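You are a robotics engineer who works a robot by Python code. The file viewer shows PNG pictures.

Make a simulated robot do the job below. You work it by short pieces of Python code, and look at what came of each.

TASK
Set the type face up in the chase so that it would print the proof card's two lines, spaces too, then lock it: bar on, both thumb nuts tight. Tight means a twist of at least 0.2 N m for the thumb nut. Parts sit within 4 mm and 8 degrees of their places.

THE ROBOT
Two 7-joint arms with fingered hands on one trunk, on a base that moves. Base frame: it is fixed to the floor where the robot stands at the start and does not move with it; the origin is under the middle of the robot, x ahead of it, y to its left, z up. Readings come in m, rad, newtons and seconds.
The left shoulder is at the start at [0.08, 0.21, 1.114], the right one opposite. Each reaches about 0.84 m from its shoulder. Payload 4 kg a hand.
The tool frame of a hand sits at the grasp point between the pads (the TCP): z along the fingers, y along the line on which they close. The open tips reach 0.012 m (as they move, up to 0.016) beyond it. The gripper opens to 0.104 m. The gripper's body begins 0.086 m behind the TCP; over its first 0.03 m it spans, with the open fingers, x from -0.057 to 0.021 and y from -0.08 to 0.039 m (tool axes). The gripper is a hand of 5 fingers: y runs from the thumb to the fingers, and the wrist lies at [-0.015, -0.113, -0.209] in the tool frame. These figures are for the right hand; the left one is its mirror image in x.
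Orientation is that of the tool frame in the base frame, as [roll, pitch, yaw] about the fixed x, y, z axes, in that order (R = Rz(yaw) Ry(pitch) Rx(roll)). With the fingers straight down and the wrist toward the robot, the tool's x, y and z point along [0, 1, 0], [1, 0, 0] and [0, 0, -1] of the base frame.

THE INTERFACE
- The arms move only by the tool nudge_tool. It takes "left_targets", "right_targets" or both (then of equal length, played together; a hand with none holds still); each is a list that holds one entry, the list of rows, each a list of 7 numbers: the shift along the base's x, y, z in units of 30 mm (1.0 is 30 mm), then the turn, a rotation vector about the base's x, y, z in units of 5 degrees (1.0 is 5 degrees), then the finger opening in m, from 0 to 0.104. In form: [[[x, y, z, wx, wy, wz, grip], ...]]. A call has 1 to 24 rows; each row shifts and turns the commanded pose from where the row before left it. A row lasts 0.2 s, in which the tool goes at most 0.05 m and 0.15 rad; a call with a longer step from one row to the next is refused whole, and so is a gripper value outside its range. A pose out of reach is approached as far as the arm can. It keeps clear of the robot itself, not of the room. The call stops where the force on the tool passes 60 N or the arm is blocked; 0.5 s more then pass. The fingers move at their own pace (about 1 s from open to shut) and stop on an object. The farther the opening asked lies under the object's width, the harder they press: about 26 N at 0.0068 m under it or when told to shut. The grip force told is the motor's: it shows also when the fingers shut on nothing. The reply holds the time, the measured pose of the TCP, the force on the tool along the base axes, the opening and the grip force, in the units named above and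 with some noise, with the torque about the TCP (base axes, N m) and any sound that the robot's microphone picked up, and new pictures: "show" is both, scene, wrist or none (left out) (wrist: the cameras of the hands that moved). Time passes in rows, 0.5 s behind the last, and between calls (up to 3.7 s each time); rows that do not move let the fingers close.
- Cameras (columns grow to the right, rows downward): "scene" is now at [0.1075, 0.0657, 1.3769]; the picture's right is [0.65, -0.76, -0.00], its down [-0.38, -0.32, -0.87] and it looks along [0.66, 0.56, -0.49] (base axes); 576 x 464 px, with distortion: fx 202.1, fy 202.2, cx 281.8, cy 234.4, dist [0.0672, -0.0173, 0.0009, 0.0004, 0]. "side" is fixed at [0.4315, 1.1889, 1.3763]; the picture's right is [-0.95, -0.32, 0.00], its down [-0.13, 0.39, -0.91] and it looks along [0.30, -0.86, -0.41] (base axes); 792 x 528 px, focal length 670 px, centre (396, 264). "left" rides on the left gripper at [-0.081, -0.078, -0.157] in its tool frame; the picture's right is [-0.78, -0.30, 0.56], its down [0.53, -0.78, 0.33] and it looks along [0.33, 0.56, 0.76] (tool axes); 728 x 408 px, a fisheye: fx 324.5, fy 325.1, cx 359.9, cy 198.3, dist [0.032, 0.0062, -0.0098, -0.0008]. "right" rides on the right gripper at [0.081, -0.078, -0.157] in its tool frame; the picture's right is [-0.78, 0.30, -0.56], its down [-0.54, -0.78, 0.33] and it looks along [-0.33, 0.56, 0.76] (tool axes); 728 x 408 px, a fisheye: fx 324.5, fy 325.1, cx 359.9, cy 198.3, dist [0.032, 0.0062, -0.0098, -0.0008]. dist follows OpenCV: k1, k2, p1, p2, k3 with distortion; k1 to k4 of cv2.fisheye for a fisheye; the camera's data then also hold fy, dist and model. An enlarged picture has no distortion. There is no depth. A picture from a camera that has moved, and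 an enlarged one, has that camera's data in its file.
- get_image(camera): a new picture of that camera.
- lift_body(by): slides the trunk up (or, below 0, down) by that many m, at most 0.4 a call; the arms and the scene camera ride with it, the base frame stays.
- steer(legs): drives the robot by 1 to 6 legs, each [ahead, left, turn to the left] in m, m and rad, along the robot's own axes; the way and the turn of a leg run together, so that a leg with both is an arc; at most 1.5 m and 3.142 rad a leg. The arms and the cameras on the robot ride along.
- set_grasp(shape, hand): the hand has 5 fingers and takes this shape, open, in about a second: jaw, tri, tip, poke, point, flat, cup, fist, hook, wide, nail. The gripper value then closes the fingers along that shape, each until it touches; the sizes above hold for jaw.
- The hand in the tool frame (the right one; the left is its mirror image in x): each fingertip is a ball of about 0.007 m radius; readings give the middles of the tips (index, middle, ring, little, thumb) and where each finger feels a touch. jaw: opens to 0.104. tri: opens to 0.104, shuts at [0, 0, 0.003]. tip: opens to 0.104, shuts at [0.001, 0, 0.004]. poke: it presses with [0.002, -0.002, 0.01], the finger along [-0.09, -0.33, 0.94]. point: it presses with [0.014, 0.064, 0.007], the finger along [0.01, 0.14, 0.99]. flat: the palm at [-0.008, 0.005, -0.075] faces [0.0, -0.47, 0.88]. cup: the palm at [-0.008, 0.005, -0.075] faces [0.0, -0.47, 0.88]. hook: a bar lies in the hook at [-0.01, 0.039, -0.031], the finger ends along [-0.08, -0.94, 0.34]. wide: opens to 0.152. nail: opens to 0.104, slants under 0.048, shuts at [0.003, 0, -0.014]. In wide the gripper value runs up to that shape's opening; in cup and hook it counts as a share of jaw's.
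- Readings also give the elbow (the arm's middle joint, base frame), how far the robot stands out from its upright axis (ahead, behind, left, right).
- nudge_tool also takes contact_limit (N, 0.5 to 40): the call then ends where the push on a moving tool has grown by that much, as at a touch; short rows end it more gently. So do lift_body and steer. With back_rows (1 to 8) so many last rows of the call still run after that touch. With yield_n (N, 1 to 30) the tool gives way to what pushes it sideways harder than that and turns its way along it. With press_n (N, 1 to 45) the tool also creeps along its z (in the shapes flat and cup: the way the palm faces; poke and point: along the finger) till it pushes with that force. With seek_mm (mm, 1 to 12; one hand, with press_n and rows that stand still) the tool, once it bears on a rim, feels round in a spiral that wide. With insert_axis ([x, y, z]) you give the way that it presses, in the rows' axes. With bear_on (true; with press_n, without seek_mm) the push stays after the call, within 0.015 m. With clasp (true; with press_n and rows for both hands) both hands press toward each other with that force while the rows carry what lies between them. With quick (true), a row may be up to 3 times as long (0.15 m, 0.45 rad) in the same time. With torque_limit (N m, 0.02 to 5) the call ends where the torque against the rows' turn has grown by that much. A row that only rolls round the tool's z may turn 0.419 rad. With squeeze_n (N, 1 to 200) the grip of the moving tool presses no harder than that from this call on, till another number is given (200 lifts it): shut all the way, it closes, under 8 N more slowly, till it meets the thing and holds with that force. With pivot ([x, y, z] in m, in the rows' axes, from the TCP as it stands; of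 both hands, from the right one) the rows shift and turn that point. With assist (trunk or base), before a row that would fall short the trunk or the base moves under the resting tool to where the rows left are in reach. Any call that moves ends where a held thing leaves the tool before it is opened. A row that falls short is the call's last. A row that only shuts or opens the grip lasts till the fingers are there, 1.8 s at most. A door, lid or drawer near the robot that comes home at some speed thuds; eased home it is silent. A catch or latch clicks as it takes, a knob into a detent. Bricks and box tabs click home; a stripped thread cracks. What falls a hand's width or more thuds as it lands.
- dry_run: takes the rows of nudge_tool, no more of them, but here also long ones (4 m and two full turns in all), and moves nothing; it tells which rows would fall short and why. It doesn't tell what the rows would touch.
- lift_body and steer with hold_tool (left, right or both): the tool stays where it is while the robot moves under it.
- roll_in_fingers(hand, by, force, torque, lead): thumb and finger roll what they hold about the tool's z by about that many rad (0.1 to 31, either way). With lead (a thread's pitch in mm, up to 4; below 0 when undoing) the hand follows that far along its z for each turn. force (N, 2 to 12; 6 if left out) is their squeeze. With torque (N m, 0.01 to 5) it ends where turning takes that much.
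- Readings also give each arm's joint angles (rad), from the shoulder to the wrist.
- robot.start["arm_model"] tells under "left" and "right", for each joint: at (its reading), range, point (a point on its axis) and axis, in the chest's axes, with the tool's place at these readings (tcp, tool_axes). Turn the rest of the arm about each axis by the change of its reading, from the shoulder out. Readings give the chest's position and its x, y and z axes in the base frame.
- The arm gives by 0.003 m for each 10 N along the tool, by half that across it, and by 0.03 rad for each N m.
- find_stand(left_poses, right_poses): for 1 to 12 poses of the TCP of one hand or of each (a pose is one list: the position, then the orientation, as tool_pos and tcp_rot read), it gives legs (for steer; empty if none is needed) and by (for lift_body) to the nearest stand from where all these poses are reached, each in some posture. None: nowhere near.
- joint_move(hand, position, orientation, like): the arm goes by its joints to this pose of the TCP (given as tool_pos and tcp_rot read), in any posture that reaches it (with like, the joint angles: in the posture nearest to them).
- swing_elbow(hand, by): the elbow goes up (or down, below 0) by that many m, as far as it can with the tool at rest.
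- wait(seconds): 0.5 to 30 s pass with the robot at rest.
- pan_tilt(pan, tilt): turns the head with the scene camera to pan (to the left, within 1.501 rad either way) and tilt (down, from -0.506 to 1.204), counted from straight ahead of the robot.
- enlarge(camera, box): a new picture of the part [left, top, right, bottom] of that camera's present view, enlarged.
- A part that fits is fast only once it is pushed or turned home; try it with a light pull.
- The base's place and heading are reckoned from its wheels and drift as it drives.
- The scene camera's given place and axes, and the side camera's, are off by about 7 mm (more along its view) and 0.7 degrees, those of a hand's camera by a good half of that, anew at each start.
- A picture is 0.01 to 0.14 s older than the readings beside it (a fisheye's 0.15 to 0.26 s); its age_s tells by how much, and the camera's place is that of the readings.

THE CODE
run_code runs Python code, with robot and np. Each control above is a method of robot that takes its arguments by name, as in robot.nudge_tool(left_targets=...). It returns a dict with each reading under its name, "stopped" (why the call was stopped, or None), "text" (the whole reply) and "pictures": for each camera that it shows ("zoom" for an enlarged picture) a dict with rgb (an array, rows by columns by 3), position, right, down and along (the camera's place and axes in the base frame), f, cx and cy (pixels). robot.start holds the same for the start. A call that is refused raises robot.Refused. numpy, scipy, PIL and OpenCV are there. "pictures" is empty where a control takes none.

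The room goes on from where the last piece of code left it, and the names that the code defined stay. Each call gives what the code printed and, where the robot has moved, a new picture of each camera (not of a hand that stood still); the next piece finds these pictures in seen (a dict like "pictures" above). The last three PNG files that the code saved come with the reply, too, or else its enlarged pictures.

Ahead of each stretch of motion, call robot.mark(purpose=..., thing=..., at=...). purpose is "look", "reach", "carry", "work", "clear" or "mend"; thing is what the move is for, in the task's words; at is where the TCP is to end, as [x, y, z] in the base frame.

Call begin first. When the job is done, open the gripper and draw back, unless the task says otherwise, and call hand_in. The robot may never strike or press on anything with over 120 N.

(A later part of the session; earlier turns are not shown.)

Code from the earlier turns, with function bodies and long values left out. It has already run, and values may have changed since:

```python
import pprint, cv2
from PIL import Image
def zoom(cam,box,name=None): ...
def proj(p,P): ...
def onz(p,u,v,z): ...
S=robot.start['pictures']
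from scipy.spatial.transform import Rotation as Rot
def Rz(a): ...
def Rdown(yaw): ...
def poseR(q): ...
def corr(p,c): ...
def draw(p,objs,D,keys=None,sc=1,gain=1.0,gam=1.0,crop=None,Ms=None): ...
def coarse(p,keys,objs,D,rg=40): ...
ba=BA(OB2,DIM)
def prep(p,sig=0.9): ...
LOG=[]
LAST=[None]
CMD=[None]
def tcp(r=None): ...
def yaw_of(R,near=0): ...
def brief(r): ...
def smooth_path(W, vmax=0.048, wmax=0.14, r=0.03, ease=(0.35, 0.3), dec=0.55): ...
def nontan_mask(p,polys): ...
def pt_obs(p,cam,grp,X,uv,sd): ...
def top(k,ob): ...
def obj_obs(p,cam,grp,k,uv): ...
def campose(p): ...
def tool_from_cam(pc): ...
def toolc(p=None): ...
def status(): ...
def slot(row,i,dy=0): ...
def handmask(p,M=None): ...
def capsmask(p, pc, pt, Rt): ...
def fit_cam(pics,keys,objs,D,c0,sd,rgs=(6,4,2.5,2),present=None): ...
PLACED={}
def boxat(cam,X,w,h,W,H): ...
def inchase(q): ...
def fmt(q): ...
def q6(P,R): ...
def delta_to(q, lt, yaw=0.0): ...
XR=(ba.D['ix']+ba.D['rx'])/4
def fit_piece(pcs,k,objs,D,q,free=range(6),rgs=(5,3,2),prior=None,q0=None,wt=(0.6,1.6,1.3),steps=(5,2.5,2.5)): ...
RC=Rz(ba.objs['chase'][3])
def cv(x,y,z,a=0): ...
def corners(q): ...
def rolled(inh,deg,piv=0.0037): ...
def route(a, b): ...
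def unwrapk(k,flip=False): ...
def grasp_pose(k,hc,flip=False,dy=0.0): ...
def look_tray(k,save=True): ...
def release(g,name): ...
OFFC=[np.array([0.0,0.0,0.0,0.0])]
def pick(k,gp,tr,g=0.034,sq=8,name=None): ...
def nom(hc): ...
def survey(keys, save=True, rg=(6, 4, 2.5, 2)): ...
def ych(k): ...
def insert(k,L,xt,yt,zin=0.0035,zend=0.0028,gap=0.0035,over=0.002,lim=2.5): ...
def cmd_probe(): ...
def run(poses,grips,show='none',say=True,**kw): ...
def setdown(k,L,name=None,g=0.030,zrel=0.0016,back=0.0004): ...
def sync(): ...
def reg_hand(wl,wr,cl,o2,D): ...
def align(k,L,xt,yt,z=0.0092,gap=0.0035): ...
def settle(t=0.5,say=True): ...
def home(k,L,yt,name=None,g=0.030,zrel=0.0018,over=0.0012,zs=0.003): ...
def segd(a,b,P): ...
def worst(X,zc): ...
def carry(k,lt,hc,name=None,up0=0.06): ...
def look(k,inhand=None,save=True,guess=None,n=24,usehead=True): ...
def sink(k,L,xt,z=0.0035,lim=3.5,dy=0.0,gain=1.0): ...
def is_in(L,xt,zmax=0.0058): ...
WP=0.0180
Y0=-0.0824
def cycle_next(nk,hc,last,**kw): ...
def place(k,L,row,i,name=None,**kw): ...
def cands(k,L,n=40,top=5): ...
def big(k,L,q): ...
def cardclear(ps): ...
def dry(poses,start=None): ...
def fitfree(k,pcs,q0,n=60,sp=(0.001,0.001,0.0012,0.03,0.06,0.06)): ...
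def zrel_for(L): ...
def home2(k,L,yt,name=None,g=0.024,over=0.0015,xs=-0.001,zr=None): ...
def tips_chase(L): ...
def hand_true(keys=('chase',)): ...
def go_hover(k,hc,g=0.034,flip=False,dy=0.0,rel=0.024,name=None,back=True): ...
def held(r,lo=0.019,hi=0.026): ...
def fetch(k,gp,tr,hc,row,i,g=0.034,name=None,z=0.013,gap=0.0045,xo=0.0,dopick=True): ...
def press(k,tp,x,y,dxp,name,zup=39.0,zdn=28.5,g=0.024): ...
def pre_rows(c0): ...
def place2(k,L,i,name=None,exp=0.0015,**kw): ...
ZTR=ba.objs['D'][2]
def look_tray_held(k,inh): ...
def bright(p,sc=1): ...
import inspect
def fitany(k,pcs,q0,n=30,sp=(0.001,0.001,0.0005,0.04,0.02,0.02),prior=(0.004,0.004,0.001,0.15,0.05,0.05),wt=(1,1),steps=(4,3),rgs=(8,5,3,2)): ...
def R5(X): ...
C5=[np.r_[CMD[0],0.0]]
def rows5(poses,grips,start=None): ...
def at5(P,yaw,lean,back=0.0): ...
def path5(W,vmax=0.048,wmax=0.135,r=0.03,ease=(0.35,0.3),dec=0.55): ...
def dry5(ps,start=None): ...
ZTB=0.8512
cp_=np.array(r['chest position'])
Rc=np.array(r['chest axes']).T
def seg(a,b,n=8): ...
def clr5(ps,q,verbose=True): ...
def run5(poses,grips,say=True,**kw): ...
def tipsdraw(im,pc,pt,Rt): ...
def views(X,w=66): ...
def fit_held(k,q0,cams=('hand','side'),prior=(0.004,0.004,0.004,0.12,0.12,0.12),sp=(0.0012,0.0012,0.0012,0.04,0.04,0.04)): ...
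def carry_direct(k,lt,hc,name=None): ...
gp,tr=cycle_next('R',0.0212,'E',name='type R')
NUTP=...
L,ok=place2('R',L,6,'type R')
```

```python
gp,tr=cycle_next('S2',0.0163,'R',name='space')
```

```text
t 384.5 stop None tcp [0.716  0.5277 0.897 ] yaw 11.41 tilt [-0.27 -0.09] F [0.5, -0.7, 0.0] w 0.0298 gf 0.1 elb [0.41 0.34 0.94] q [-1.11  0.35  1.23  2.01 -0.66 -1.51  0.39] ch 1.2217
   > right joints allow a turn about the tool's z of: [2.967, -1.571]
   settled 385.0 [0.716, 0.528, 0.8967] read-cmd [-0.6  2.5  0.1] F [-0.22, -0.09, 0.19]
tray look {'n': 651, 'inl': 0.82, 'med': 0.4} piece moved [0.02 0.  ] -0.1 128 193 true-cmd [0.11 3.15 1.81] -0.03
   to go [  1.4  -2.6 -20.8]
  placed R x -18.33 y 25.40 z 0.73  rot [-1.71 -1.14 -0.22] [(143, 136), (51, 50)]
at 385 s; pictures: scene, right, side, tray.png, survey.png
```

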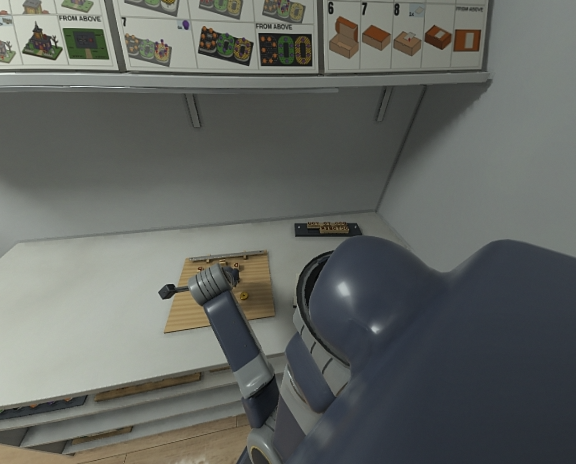

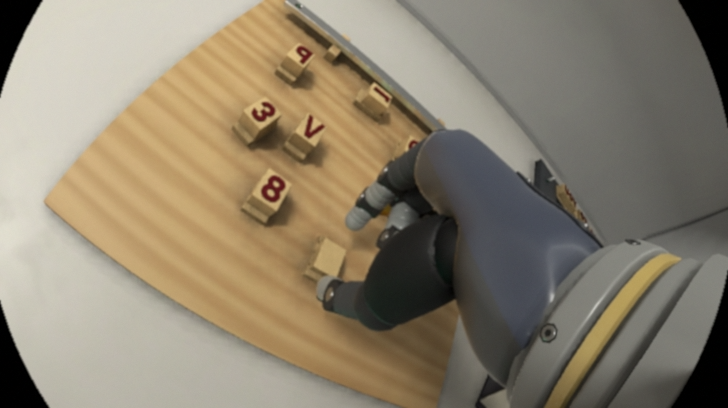

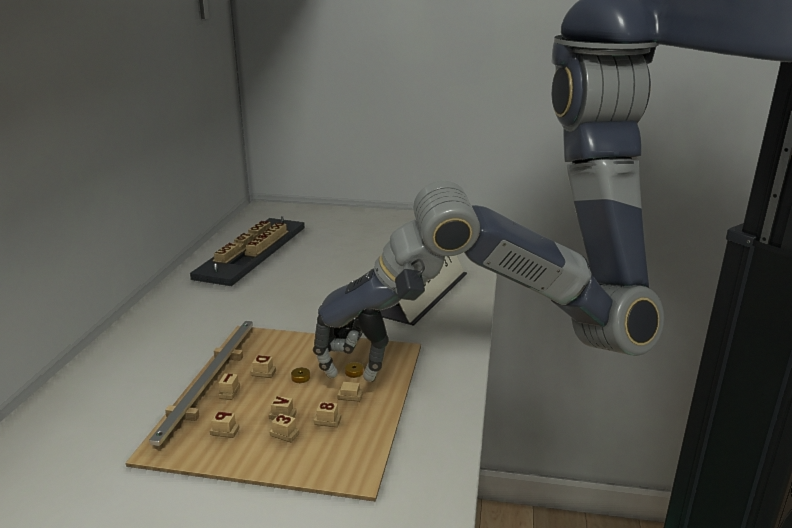

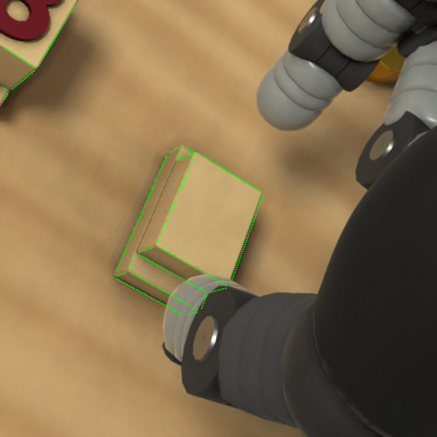

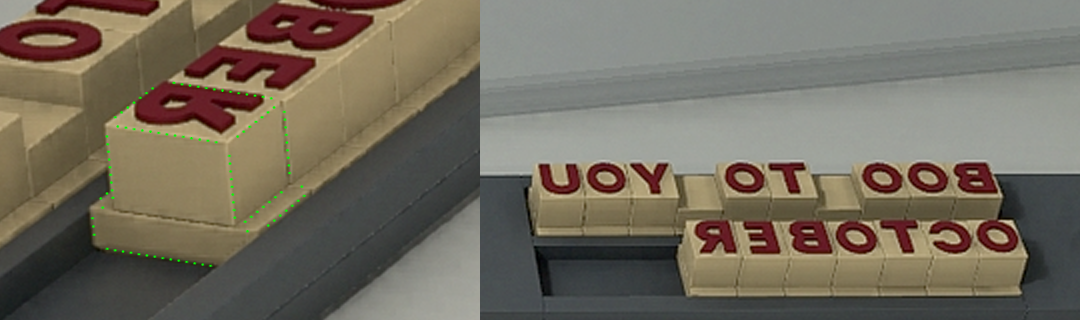

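```python
for e in LOG:
    r_=e['r'];el=r_['right_elbow']
    if abs(r_['right_tool_pos'][2]-0.896)<0.004: print(r_['t'],np.round(e['cmd'][:2],2),round(np.degrees(e['cmd'][3])),np.round(el,2),np.round(r_['right_joint angles'],1),r_['chest position'][2])
a=S['side']['rgb'][205:335,350:480];b=robot.get_image(camera='side')['pictures']['side']['rgb'][205:335,350:480]
Image.fromarray(cv2.resize(np.hstack([a,b]),None,fx=3,fy=3,interpolation=cv2.INTER_CUBIC)).save('a.png')
```

```text
23.4 [1.11 0.07] 2 [0.71 0.1  1.17] [ 1.5  1.3 -1.6  0.3  1.8 -0.7 -0.4] 1.2388
36.4 [0.87 0.42] 7 [0.72 0.11 1.21] [ 1.4  1.6 -1.9  1.9  0.8 -1.1  1.6] 1.1959
43.0 [1.12 0.08] 2 [0.7  0.08 1.15] [ 1.5  1.4 -1.6  0.4  1.7 -0.8 -0.2] 1.1936
51.4 [0.87 0.49] 26 [0.74 0.15 1.2 ] [ 1.3  1.6 -1.9  1.7  0.9 -0.9  1.3] 1.1934
57.9 [1.12 0.1 ] 2 [0.71 0.09 1.15] [ 1.5  1.4 -1.6  0.5  1.6 -0.8 -0.2] 1.1965
72.3 [0.81 0.41] 57 [0.55 0.2  0.91] [ 1.5  0.4 -0.8  1.9  0.7 -1.6 -0.5] 1.1971
89.0 [0.81 0.68] 127 [0.7  0.36 1.07] [ 0.5  1.1 -0.7  0.7  1.2 -1.5 -1.4] 1.2297
97.5 [1.11 0.13] 2 [0.7  0.16 1.07] [ 1.4  1.1 -0.4  0.6  0.5 -1.  -0.3] 1.23
106.1 [0.83 0.46] -62 [0.53 0.42 0.98] [-0.2  0.6  0.6  1.4 -1.  -1.9  1.4] 1.2287
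113.0 [1.11 0.15] 2 [0.74 0.26 1.08] [ 1.   1.1  0.7  0.6 -0.3 -1.  -0.6] 1.2295
122.2 [0.66 0.61] 2 [0.45 0.35 0.94] [-0.7  0.4  0.4  1.8 -0.8 -1.8  1. ] 1.2297
139.6 [0.81 0.56] 165 [0.72 0.33 1.08] [ 0.7  1.1 -0.8  0.7  1.2 -1.9 -2. ] 1.2303
147.6 [1.11 0.19] 2 [0.7  0.17 1.06] [ 1.3  1.  -0.5  0.7  0.5 -1.  -0.1] 1.23
156.8 [0.71 0.66] -52 [0.46 0.5  1.05] [-0.6  1.   0.8  0.9 -1.3 -1.9  1.7] 1.2289
164.8 [1.11 0.21] 2 [0.73 0.32 1.09] [ 0.8  1.1  0.9  0.7 -0.5 -1.  -0.5] 1.2298
174.3 [0.76 0.67] -58 [0.49 0.52 1.08] [-0.5  1.1  0.8  0.7 -1.3 -1.8  1.8] 1.2294
181.6 [1.11 0.22] 2 [0.73 0.33 1.09] [ 0.8  1.1  1.   0.7 -0.5 -1.  -0.5] 1.2307
190.7 [0.73 0.4 ] -10 [0.48 0.19 0.94] [-1.1 -0.2  1.2  2.2 -0.4 -1.8  0.9] 1.2286
197.9 [1.08 0.06] 2 [0.74 0.24 1.1 ] [ 1.1  1.2  1.   0.6 -0.4 -1.1 -0.8] 1.2307
207.6 [0.69 0.39] -95 [0.39 0.51 1.07] [-0.9  1.   1.6  1.8 -1.7 -1.7  1.6] 1.2299
215.4 [1.08 0.08] 2 [0.75 0.27 1.13] [ 1.   1.3  1.4  0.7 -0.7 -1.  -0.9] 1.2289
223.6 [1.09 0.06] 2 [0.76 0.24 1.14] [ 1.1  1.3  1.4  0.5 -0.8 -1.  -0.9] 1.2286
229.9 [0.66 0.65] 213 [0.54 0.56 1.25] [-0.3  1.6  2.3  0.7 -2.1 -1.7 -3. ] 1.2292
238.6 [1.08 0.1 ] 2 [0.77 0.28 1.22] [ 1.   1.5  2.   0.7 -1.3 -0.8 -1.1] 1.2297
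240.2 [1.08 0.1 ] 2 [0.77 0.28 1.21] [ 1.   1.5  2.   0.8 -1.3 -0.8 -1.1] 1.2297
248.8 [0.68 0.58] -68 [0.36 0.55 1.18] [-0.9  1.4  1.8  1.3 -2.1 -1.4  1.9] 1.2343
256.6 [1.08 0.12] 2 [0.77 0.29 1.22] [ 0.9  1.5  2.   0.8 -1.2 -0.8 -1.1] 1.2357
263.4 [1.06 0.09] 2 [0.77 0.29 1.22] [ 1.   1.5  2.   0.8 -1.2 -0.8 -1.2] 1.2287
268.4 [0.76 0.55] -35 [0.37 0.55 1.19] [-0.9  1.4  1.9  1.5 -2.  -0.9  1.2] 1.2307
275.7 [1.08 0.13] 2 [0.77 0.31 1.22] [ 0.9  1.5  2.   0.8 -1.2 -0.8 -1.1] 1.2329
287.9 [0.69 0.44] -40 [0.32 0.53 1.23] [-1.1  1.5  2.1  2.  -1.9 -0.7  1. ] 1.2256
295.2 [1.08 0.15] 2 [0.76 0.33 1.21] [ 0.8  1.5  2.   0.9 -1.2 -0.8 -1.1] 1.2335
296.6 [1.07 0.15] 2 [0.76 0.33 1.21] [ 0.8  1.5  2.   0.9 -1.1 -0.8 -1.1] 1.2335
306.9 [1.08 0.15] 2 [0.76 0.33 1.21] [ 0.8  1.5  1.9  0.9 -1.1 -0.8 -1.1] 1.235
355.1 [1.08 0.15] 2 [0.76 0.33 1.2 ] [ 0.8  1.4  1.9  0.9 -1.1 -0.8 -1.1] 1.2335
356.6 [1.08 0.15] 2 [0.76 0.33 1.2 ] [ 0.8  1.4  1.9  0.9 -1.1 -0.8 -1.1] 1.2335
365.6 [0.68 0.49] -89 [0.37 0.54 1.17] [-0.9  1.3  1.8  1.5 -2.  -1.5  1.9] 1.2321
372.9 [1.07 0.17] 2 [0.76 0.35 1.2 ] [ 0.7  1.5  1.9  0.9 -1.1 -0.8 -1. ] 1.2231
374.4 [1.08 0.17] 2 [0.76 0.35 1.2 ] [ 0.8  1.5  1.9  0.9 -1.1 -0.8 -1. ] 1.2231
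384.5 [0.72 0.53] 11 [0.41 0.34 0.94] [-1.1  0.4  1.2  2.  -0.7 -1.5  0.4] 1.2217
at 385 s; pictures: a.png
```

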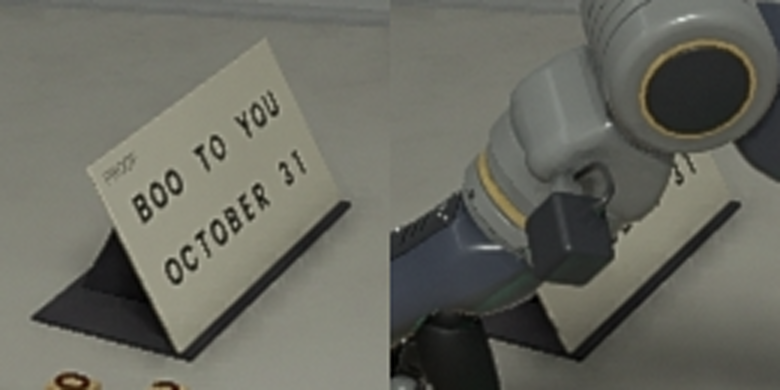

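```python
def chest():
    global cp_,Rc
    cp_=np.array(LAST[0]['chest position']);Rc=np.array(LAST[0]['chest axes']).T
def clr4(ps,verbose=True):
    chest();ps=np.array(ps);fine=np.concatenate([np.linspace(a,b,3)[1:] for a,b in zip(ps[:-1],ps[1:])])
    return clr5(np.c_[fine,np.zeros(len(fine))],np.array(LAST[0]['right_joint angles']),verbose)
c=ba.objs['chase'];lt=[-XR,Y0+7*WP+0.005,0.0135];P=c[:3]+Rz(c[3])@(np.array(lt)+[0,0,ba.D['h1']+0.0163+0.0036]);hov=np.r_[P,c[3]]+OFFC[0];c0=gp.copy();up=c0+[0,0,0.06,0]
clr4(smooth_path([c0,up,route(up,hov),hov+[0,0,0.055,0],hov],r=[0.03,0.1,0.03],ease=(0.25,0.22)))
r=pick('S2',gp,tr,name='space');settle();print(held(LAST[0]))
q,pt,Rt=look_tray_held('S2',nom(0.0169));print('in hand',np.round((q[:3]-pt)@Rt*1000,1),'tcp over tray',(pt[2]-ZTR)*1000)
```

```text
card 0.074 cam 0.173 knuckles 0.057 arm 0.041 elbow end [0.71 0.34 1.07] q [ 0.74  1.06  1.04  0.94 -0.47 -1.11 -0.66] cam at [0.993 0.265 1.048]
t 387.5 stop None tcp [0.7178 0.5241 0.8762] yaw 11.41 tilt [-0.27 -0.09] F [0.1, -0.2, 0.4] w 0.0179 gf 8.2 elb [0.42 0.31 0.93] q [-1.2   0.23  1.28  1.97 -0.58 -1.47  0.51] ch 1.2301
   > right_touch: [[0.0001, 0.0095, 0.0036], -, -, -, [0.0001, -0.012, 0.003]]
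   > right joints allow a turn about the tool's z of: [2.967, -1.745]
   settled 388.0 [0.7179, 0.5241, 0.8763] read-cmd [-0.1  1.3  0.5] F [0.16, 0.04, 0.07]
True
{'n': 395, 'inl': 0.89, 'med': 0.27} [(233, 189)] piece [0.716  0.5262 0.8581 0.207  0.0566 0.0148] height over tray 0.64
in hand [ 1.6 -1.1 20.5] tcp over tray 21.194450202989824
at 388 s; pictures: scene, right, side, tray.png
```

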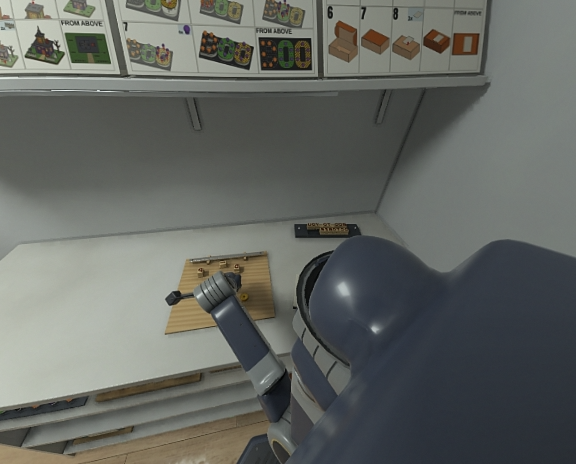

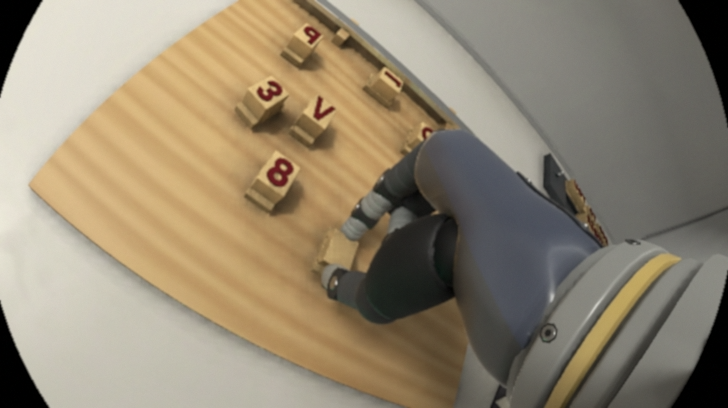

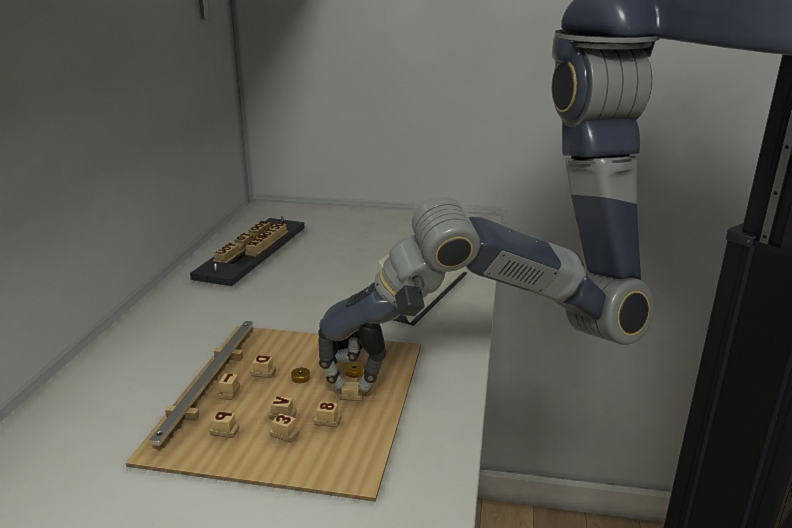

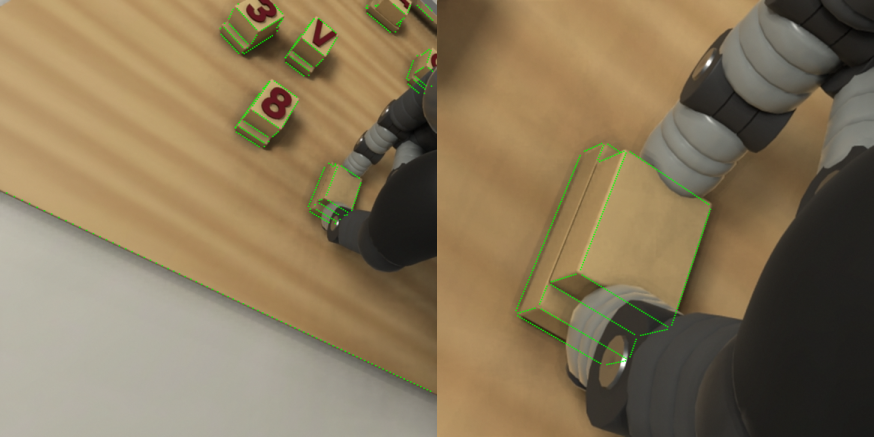

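```python
L=fetch('S2',gp,tr,0.0163,-1,7,gap=0.005,z=0.0145,name='space',dopick=False);print(tips_chase(L),LAST[0].get('right_touch'))
```

```text
t 390.3 stop stopped in row 10 (right hand): the held thing left the tool; the commanded pose is now the measured one tcp [0.8866 0.3649 0.9647] yaw 6.72 tilt [-0.16 -0.11] F [-0.4, -0.3, 0.4] w 0.0001 gf 0.0 elb [0.55 0.44 1.  ] q [-0.08  0.74  1.08  1.89 -0.48 -1.55 -0.43] ch 1.2304
   > right joints allow a turn about the tool's z of: [3.316, -1.047]
   > stopped in row 10 (right hand): the held thing left the tool; the commanded pose is now the measured one
Traceback (most recent call last):
  File "code121", line 1, in <module>
    L=fetch('S2',gp,tr,0.0163,-1,7,gap=0.005,z=0.0145,name='space',dopick=False);print(tips_chase(L),LAST[0].get('right_touch'))
  File "code78", line 6, in fetch
    lt=[row*XR+xo,Y0+i*WP+gap,z];carry(k,lt,hc,name);assert held(LAST[0]);L=look(k,nom(hc+0.0006));l,_=inchase(L['q'])
                                 ~~~~~^^^^^^^^^^^^^^
  File "code52", line 12, in carry
    r=run(ps,0.0,**({'quick':True} if big else {}));assert not r['stopped'];return settle()
                                                           ^^^^^^^^^^^^^^^^
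AssertionError
at 390 s; pictures: scene, right, side
```

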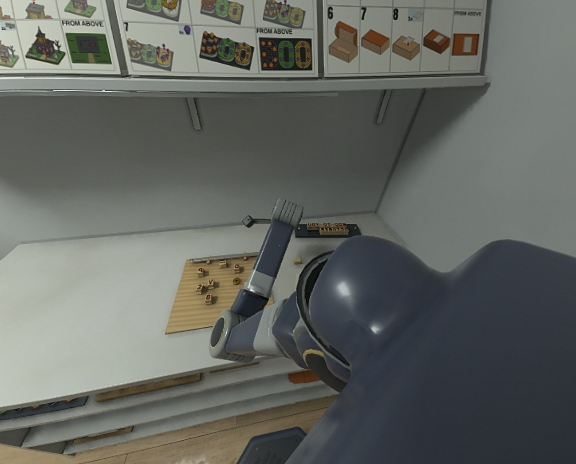

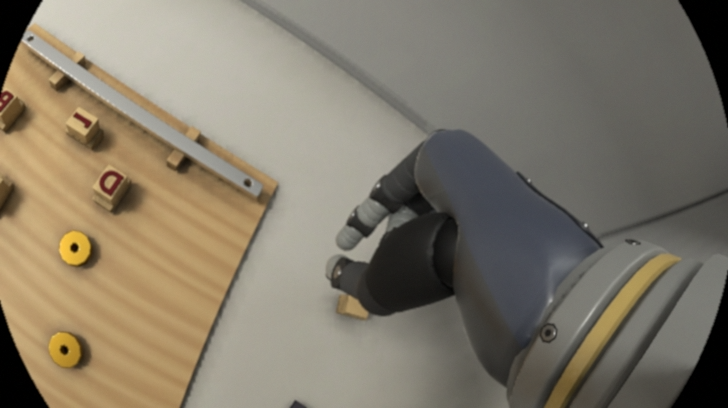

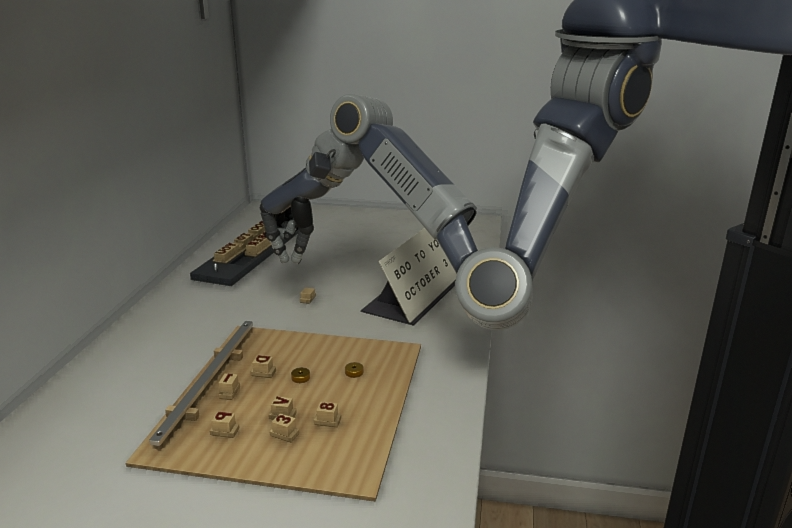

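```python
CMD[0]=np.r_[LAST[0]['right_tool_pos'],yaw_of(tcp()[1])];print(sync(),CMD[0])
X=onz(corr(S['side'],ba.cam['side']),307,295,ZTB+0.008);print(X)
sd,hd,cl=views(X)
cl=zoom('right',[315,265,395,345]);Image.fromarray(cv2.resize(bright(cl),(480,480))).save('b.png')
```

```text
[-0.0002 -0.0011 -0.0003] [0.8864 0.3638 0.9644 0.1172]
[0.9035 0.2841 0.8592]
at 390 s; pictures: scene, side, a.png, b.png
```

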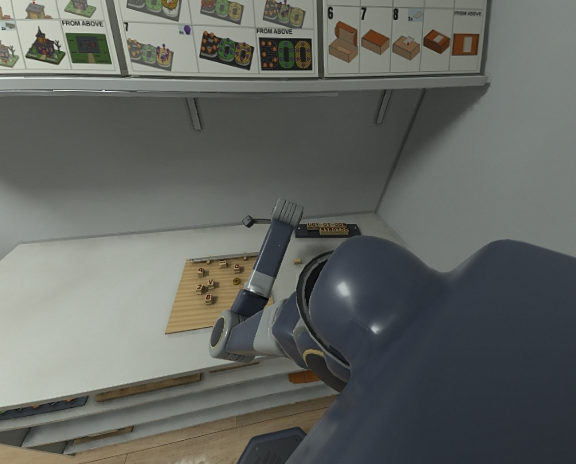

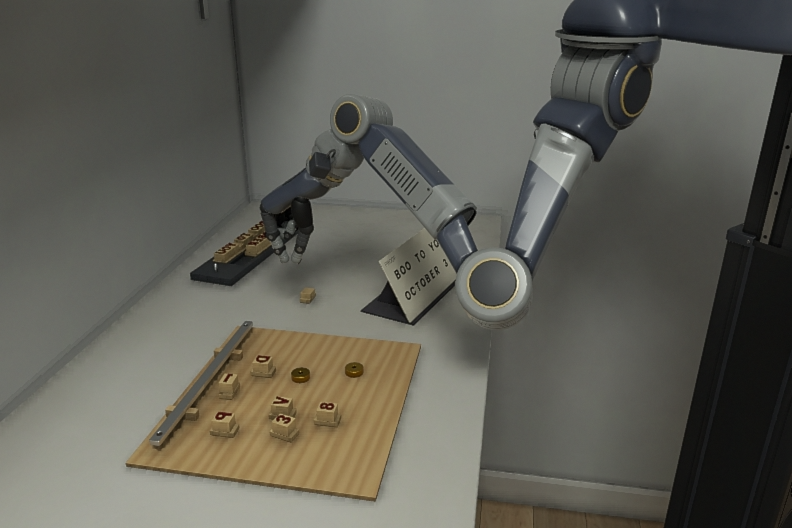

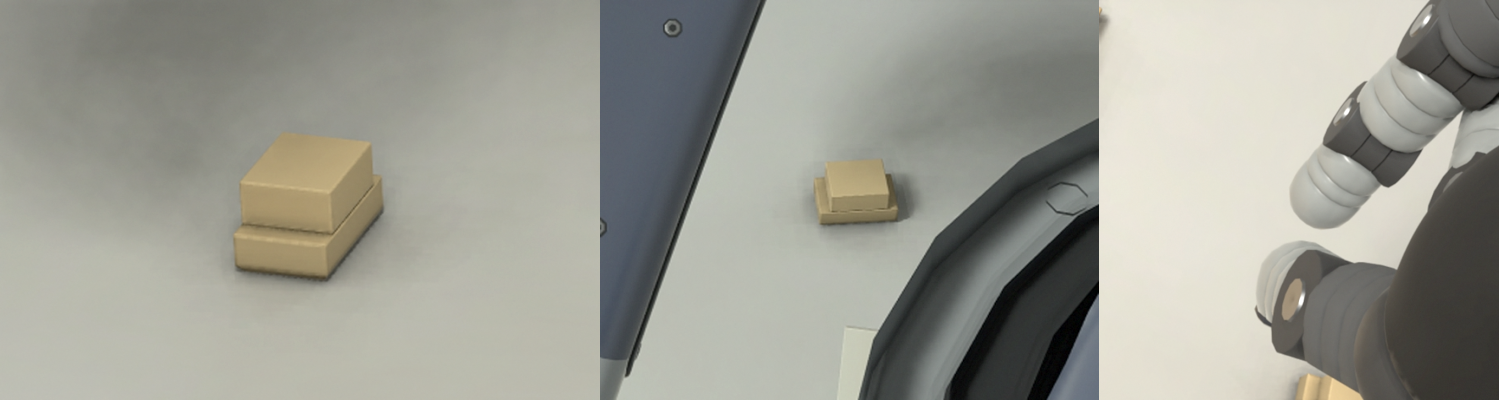

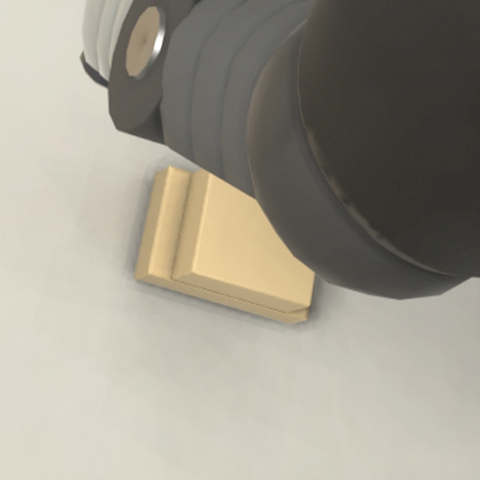

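```python
pcs=[corr(prep(zoom('side',boxat('side',X,132,88,792,528))),ba.cam['side']),corr(prep(zoom('scene',[250,225,346,302])),ba.cam['head'])]
qS=fitany('S2',pcs,np.r_[0.9035,0.2841,0.8515,np.radians(-83),0,0],n=30,prior=(0.004,0.004,0.001,0.15,0.003,0.003),sp=(0.0015,0.0015,0.0005,0.05,0,0),wt=(1.4,1.2),steps=(2.5,2.5),rgs=(6,4,3,2))
ba.objs['S2']=qS[:4].copy()
def R5(X): return Rz(X[3])@Rot.from_rotvec([X[4],0,0]).as_matrix()@(Rot.from_rotvec([0,X[5],0]).as_matrix() if len(X)>5 else np.eye(3))@Rdown(0)
def at6(P,yaw,lean=0,pitch=0,back=0.0):
    X=np.r_[P,np.radians([yaw,lean,pitch])];X[:3]-=R5(X)[:,2]*(0.0036+back);return X
C5[0]=np.r_[CMD[0],0,0]
hov=at6(np.r_[qS[:2],qS[2]+0.032]+[-0.0015,0.0005,-0.002],np.degrees(qS[3]),0,-3)
A=path5([C5[0],hov+[0,0,0.05,0.1,0,0],hov],r=0.04);t=dry5(A);print(len(A),t,cardclear(A[:,:4]));chest();clr5(A,np.array(LAST[0]['right_joint angles']))
```

```text
[0.901  0.2853 0.8517] [-83.9  -0.1  -0.1] 267.7 [(199, 182), (67, 58)]
[0.901  0.2853 0.8517] [-83.8  -0.1  -0.1] 267.7 [(199, 182), (67, 57)]
[0.901  0.2853 0.8517] [-83.9  -0.1  -0.1] 267.7 [(199, 182), (67, 57)]
15 every row is in reach 0.07446211959036603
card 0.079 cam 0.163 knuckles 0.053 arm 0.091 elbow end [0.58 0.46 1.03] q [-0.01  0.87  1.15  1.32 -1.46 -1.53  1.3 ] cam at [0.971 0.38  1.038]
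at 390 s; pictures: scene, side, 1047_zoom.png, 1048_zoom.png
```

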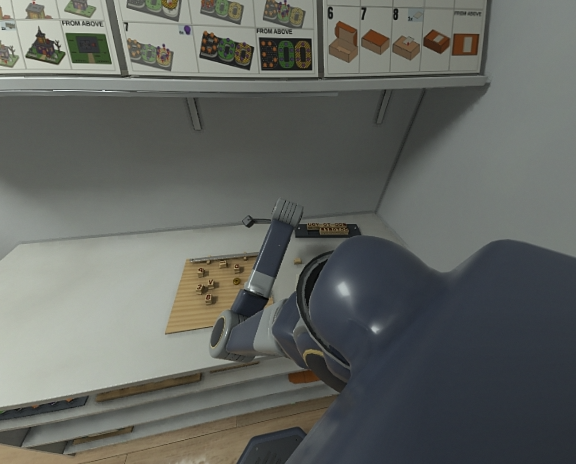

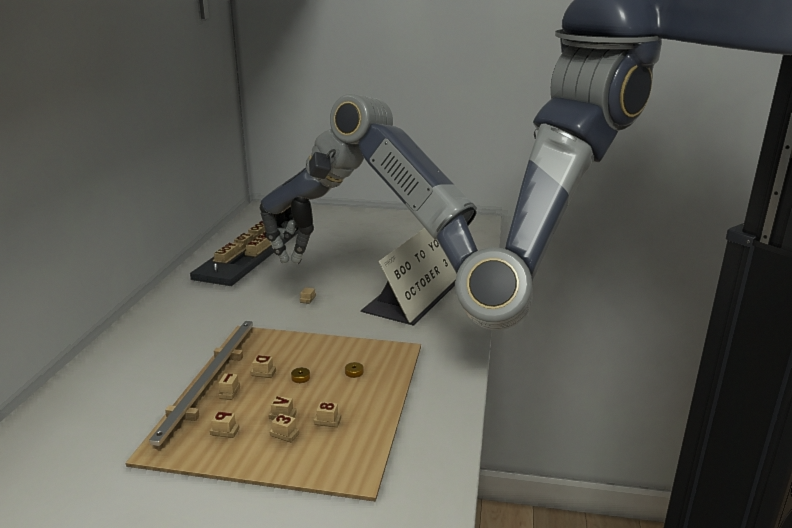

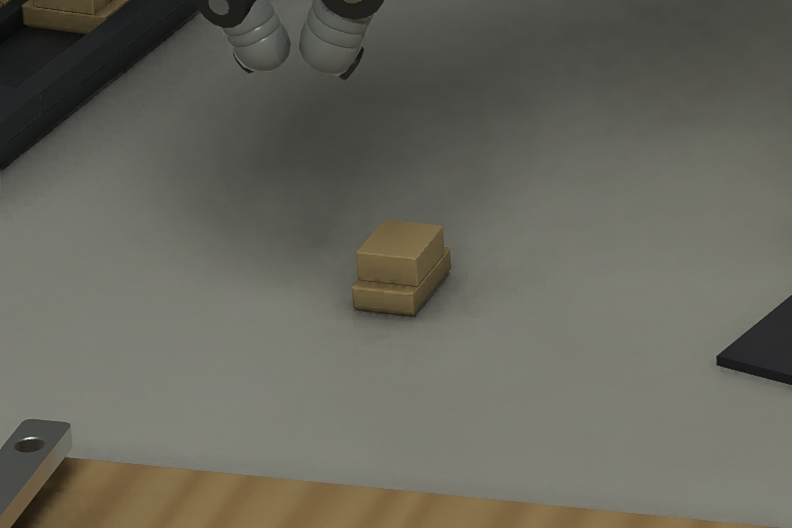

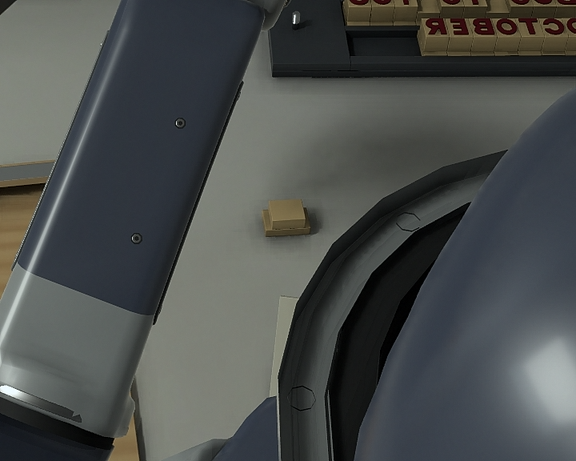

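```python
robot.mark(purpose='mend',thing='fallen space: pick it up again',at=[float(x) for x in qS[:3]+[0,0,0.0186]])
r=run5(A,0.034);settle()
def look_table(k,q0,box=(270,205,380,315)):
    raw=robot.get_image(camera='right')['pictures']['right'];pt,Rt=toolc(raw)
    cl=handmask(prep(zoom('right',list(box))));c=ba.cam['hand'].copy();ob={k:q0}
    d,sc=coarse(corr(cl,c),[k],ob,ba.D,rg=30);c[:2]-=d/cl['f']*0.22
    c,info=fit_cam([cl],[k],ob,ba.D,c,[0.002,0.002,0.001]+[0.001]*3,rgs=(7,4,2.5,2));pt,Rt=tool_from_cam(corr(raw,c))
    print(info,'true-cmd',np.round((pt-C5[0][:3])*1000,2),'piece in tool',np.round((q0[:3]-pt)@Rt*1000,1))
    sd=prep(zoom('side',boxat('side',q0[:3]+[0,0,0.015],88,58,792,528)));ps_=corr(sd,ba.cam['side']);hd=prep(zoom('scene',boxat('head',q0[:3]+[0,0,0.015],48,38,576,464)));ph=corr(hd,ba.cam['head'])
    ims=[cv2.resize(draw(corr(cl,c),ob,ba.D,gain=1.25,gam=0.75),(461,461),interpolation=cv2.INTER_AREA)]
    for p in(ps_,ph):
        im=draw(p,ob,ba.D,gain=1.3,gam=0.75)
        for f,rad in zip(np.array(LAST[0]['right_fingertips'])[[0,4]],(0.007,0.0082)):
            P=pt+Rt@f;u,v=proj(p,P)[0];cv2.circle(im,(int(u),int(v)),int(rad*p['f']/np.linalg.norm(P-p['position'])),(255,0,0),1,cv2.LINE_AA)
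        ims.append(im[:461,max(0,im.shape[1]//2-230):im.shape[1]//2+230])
    Image.fromarray(np.hstack(ims)).save('look.png');return pt,Rt
pt,Rt=look_table('S2',qS)
```

```text
t 393.8 stop None tcp [0.8993 0.2847 0.8866] yaw -83.57 tilt [-3.36 -0.2 ] F [0.2, 1.0, 0.0] w 0.0324 gf 0.1 elb [0.58 0.46 1.03] q [-0.    0.86  1.13  1.33 -1.45 -1.54  1.28] ch 1.2298
   > right joints allow a turn about the tool's z of: [1.745, -2.967]
   settled 394.3 [0.8993, 0.2848, 0.8868] read-cmd [-0.2 -1.2  1.5] F [-0.14, -0.09, 0.2]
{'n': 234, 'inl': 0.63, 'med': 0.74} true-cmd [ 1.75 -0.17  4.06] piece in tool [-0.2 -1.5 37.6]
at 394 s; pictures: scene, right, side, look.png
```

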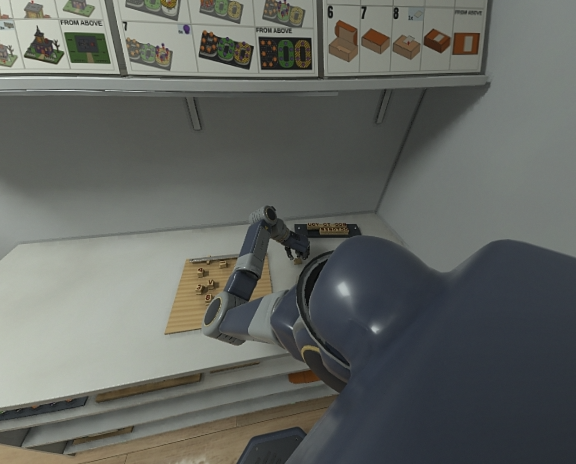

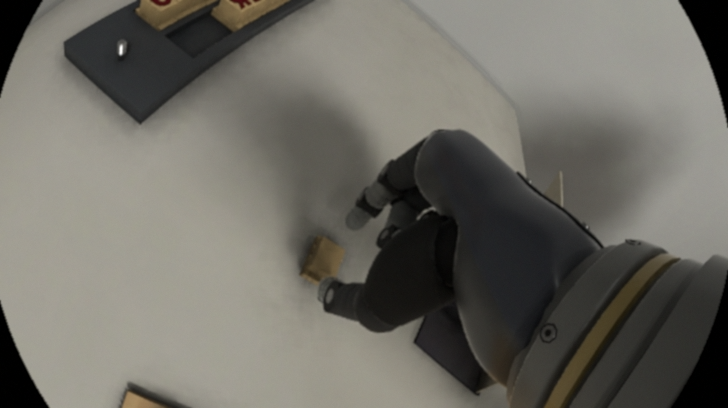

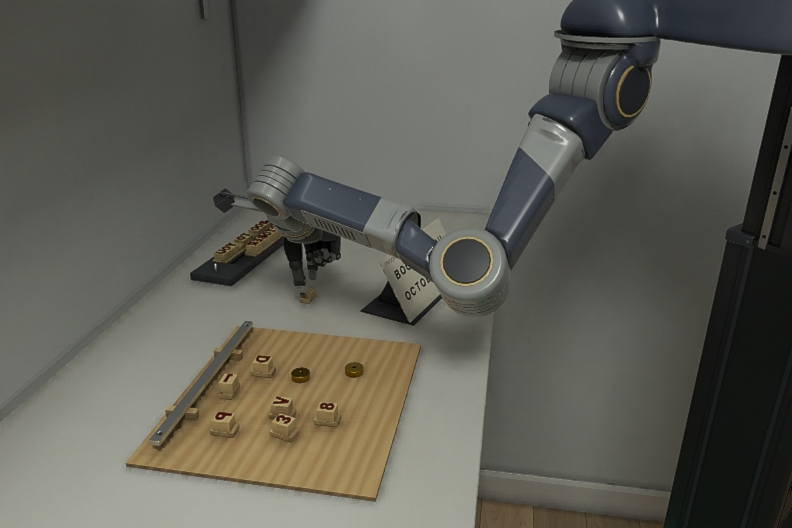

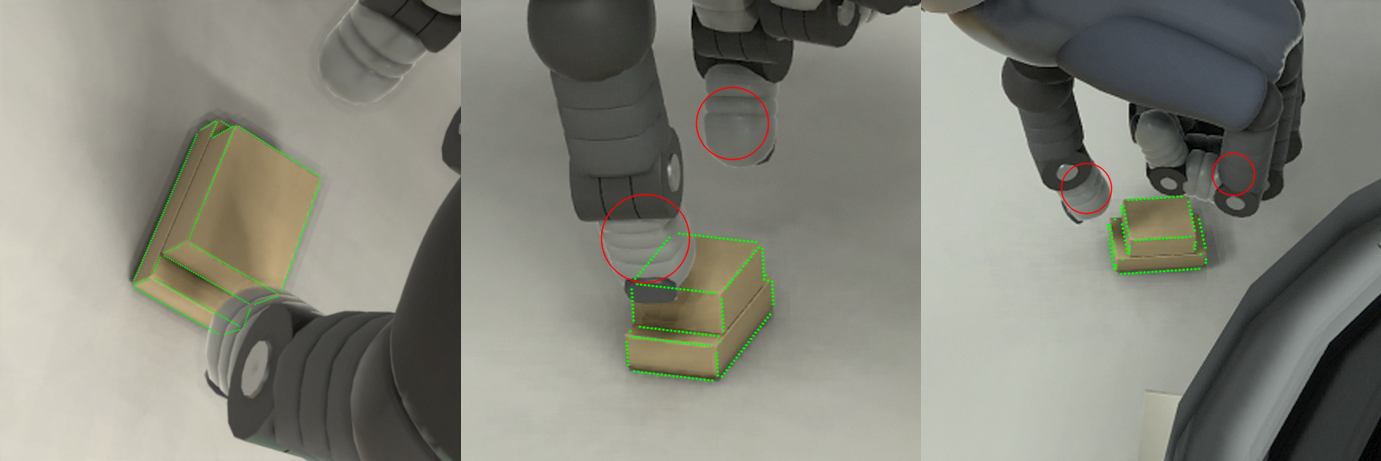

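```python
raw=robot.get_image(camera='right')['pictures']['right'];ob=dict(PLACED,chase=ba.objs['chase'],S2=qS,tray=ba.objs['tray'])
wl=handmask(prep(zoom('right',[55,0,300,140])));cl=handmask(prep(zoom('right',[270,205,380,315])))
c=ba.cam['hand'].copy();d,sc=coarse(corr(cl,c),['S2'],ob,ba.D,rg=30);c[:2]-=d/cl['f']*0.22
c,info=fit_cam([wl,cl],['chase','S2'],ob,ba.D,c,[0.002]*3+[0.003]*3,rgs=(8,6,4,2.5,2));pt2,Rt2=tool_from_cam(corr(raw,c))
print(info,'true-cmd',np.round((pt2-C5[0][:3])*1000,2),'piece in tool',np.round((qS[:3]-pt2)@Rt2*1000,1),'height',(pt2[2]-qS[2])*1000)
Image.fromarray(draw(corr(wl,c),ob,ba.D,keys=['chase'],gain=1.3,gam=0.75)).save('a.png')
```

```text
{'n': 484, 'inl': 0.79, 'med': 0.45} true-cmd [ 1.65 -0.38  3.45] piece in tool [ 0.1 -1.8 37. ] height 37.04279153461365
at 394 s; pictures: a.png
```

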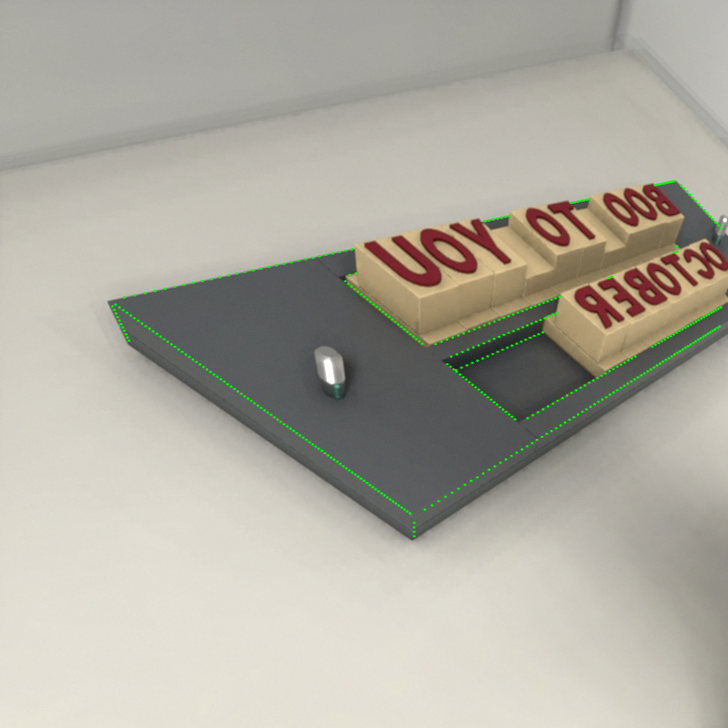

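```python
c0=C5[0].copy();d=np.r_[qS[0]-pt2[0]+0.0005,qS[1]-pt2[1]-0.0006,-0.0185,0,0,0];print(d)
ps=[c0+d*np.array([a,a,b,0,0,0]) for a,b in[(0.8,0.25),(1,0.6),(1,0.87),(1,1),(1,1)]]
r=run5(ps,[0.034]*4+[0.0],squeeze_n=8);settle();print(held(LAST[0]),LAST[0]['right_fingertips'])
qh=qS.copy();qh[1]+=0.0003
pt,Rt=look_table('S2',qh,box=(290,190,400,300))
```

```text
[ 0.0004 -0.0009 -0.0185  0.      0.      0.    ]
t 396.7 stop None tcp [0.9008 0.2843 0.8686] yaw -83.46 tilt [-3.23 -0.26] F [-0.1, 0.5, 0.0] w 0.0197 gf 8.2 elb [0.58 0.45 1.02] q [ 0.    0.84  1.14  1.3  -1.43 -1.51  1.32] ch 1.2298
   > right_touch: [[0.0004, 0.0113, 0.004], -, -, -, [-0.0003, -0.012, 0.0031]]
   > right joints allow a turn about the tool's z of: [1.745, -3.142]
   settled 397.2 [0.9008, 0.2842, 0.8685] read-cmd [ 1.  -0.9  1.7] F [-0.07, -0.1, 0.82]
True [[-0.0002, 0.0149, 0.0038], [-0.0083, -0.0033, -0.0553], [-0.0253, -0.0054, -0.0635], [-0.0364, -0.0068, -0.0691], [-0.0001, -0.0169, 0.0019]]
{'n': 150, 'inl': 0.81, 'med': 0.37} true-cmd [ 0.79 -0.15  2.54] piece in tool [ 0.5 -1.6 17.6]
at 397 s; pictures: scene, right, side, look.png
```

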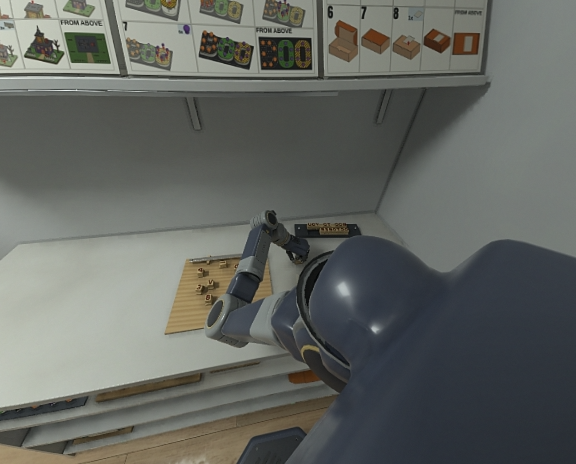

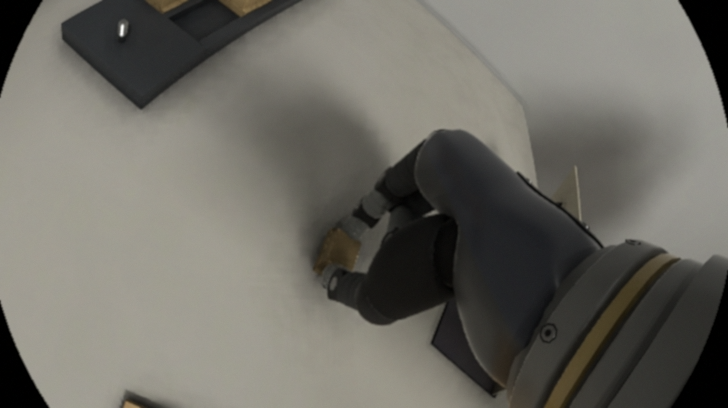

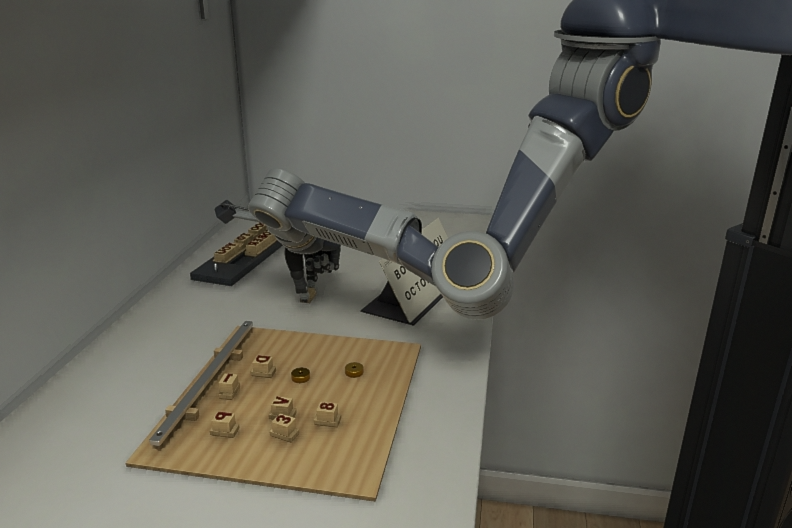

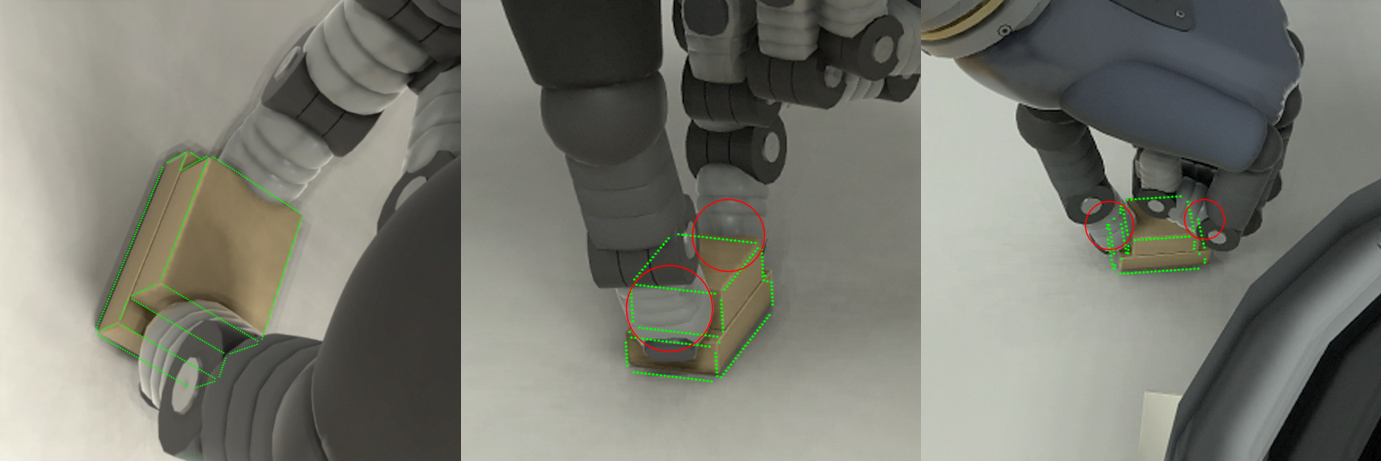

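```python
c=ba.objs['chase'];inh=(np.array([0.0005,-0.0012,0.018]),R5(C5[0]).T@poseR(qS))
lt=np.array([-XR+0.0003,Y0+7*WP+0.005,0.0145]);Pw=c[:3]+RC@(lt+[0,0,ba.D['h1']])
hov=np.r_[0,0,0,c[3],0,np.radians(-9.3)];hov[:3]=Pw-R5(hov)@inh[0]+OFFC[0][:3];print(OFFC,hov)
c0=C5[0].copy();up=c0.copy();up[2]=hov[2]+0.03
B=path5([c0,up,hov+[0,0,0.04,0,0,0],hov],r=[0.03,0.025],ease=(0.25,0.22));t=dry5(B);print(len(B),t,cardclear(B[:,:4]));assert t.startswith('every');chest();clr5(B,np.array(LAST[0]['right_joint angles']))
robot.mark(purpose='carry',thing='space into the chase',at=[float(x) for x in hov[:3]-[0,0,0.01]])
r=run5(B,0.0);assert not r['stopped'];settle();L=look('S2',inh);l,_=inchase(L['q']);print('arrival',np.round((l-lt)*1000,2),'in hand',np.round(L['inhand'][0]*1000,1),L['ok'],tips_chase(L))
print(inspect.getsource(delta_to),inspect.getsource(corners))
```

```text
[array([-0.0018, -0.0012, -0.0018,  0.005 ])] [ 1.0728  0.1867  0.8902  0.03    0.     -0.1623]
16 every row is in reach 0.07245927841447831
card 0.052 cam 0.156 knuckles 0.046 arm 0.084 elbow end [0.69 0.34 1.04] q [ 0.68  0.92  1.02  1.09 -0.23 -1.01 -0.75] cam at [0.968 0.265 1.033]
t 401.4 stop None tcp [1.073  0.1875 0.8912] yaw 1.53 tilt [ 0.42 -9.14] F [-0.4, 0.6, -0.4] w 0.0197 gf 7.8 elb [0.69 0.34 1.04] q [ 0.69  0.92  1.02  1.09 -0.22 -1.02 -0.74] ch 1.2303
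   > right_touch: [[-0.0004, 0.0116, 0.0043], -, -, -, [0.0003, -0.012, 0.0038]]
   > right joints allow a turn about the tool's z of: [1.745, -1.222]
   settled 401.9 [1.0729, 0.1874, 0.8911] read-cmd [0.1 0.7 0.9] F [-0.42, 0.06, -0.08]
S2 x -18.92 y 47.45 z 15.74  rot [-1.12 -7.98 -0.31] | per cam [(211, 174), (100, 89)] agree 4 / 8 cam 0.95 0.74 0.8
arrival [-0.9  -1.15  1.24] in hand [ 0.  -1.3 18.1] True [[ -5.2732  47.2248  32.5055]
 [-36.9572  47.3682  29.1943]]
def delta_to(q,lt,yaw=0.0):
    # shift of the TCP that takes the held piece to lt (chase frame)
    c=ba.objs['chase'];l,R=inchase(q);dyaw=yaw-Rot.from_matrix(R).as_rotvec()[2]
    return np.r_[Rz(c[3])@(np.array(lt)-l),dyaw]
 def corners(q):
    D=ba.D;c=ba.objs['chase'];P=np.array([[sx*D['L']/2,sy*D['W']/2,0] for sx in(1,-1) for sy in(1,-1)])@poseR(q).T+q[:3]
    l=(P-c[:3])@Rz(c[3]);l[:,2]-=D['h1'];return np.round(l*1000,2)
at 402 s; pictures: scene, right, side, look.png
```

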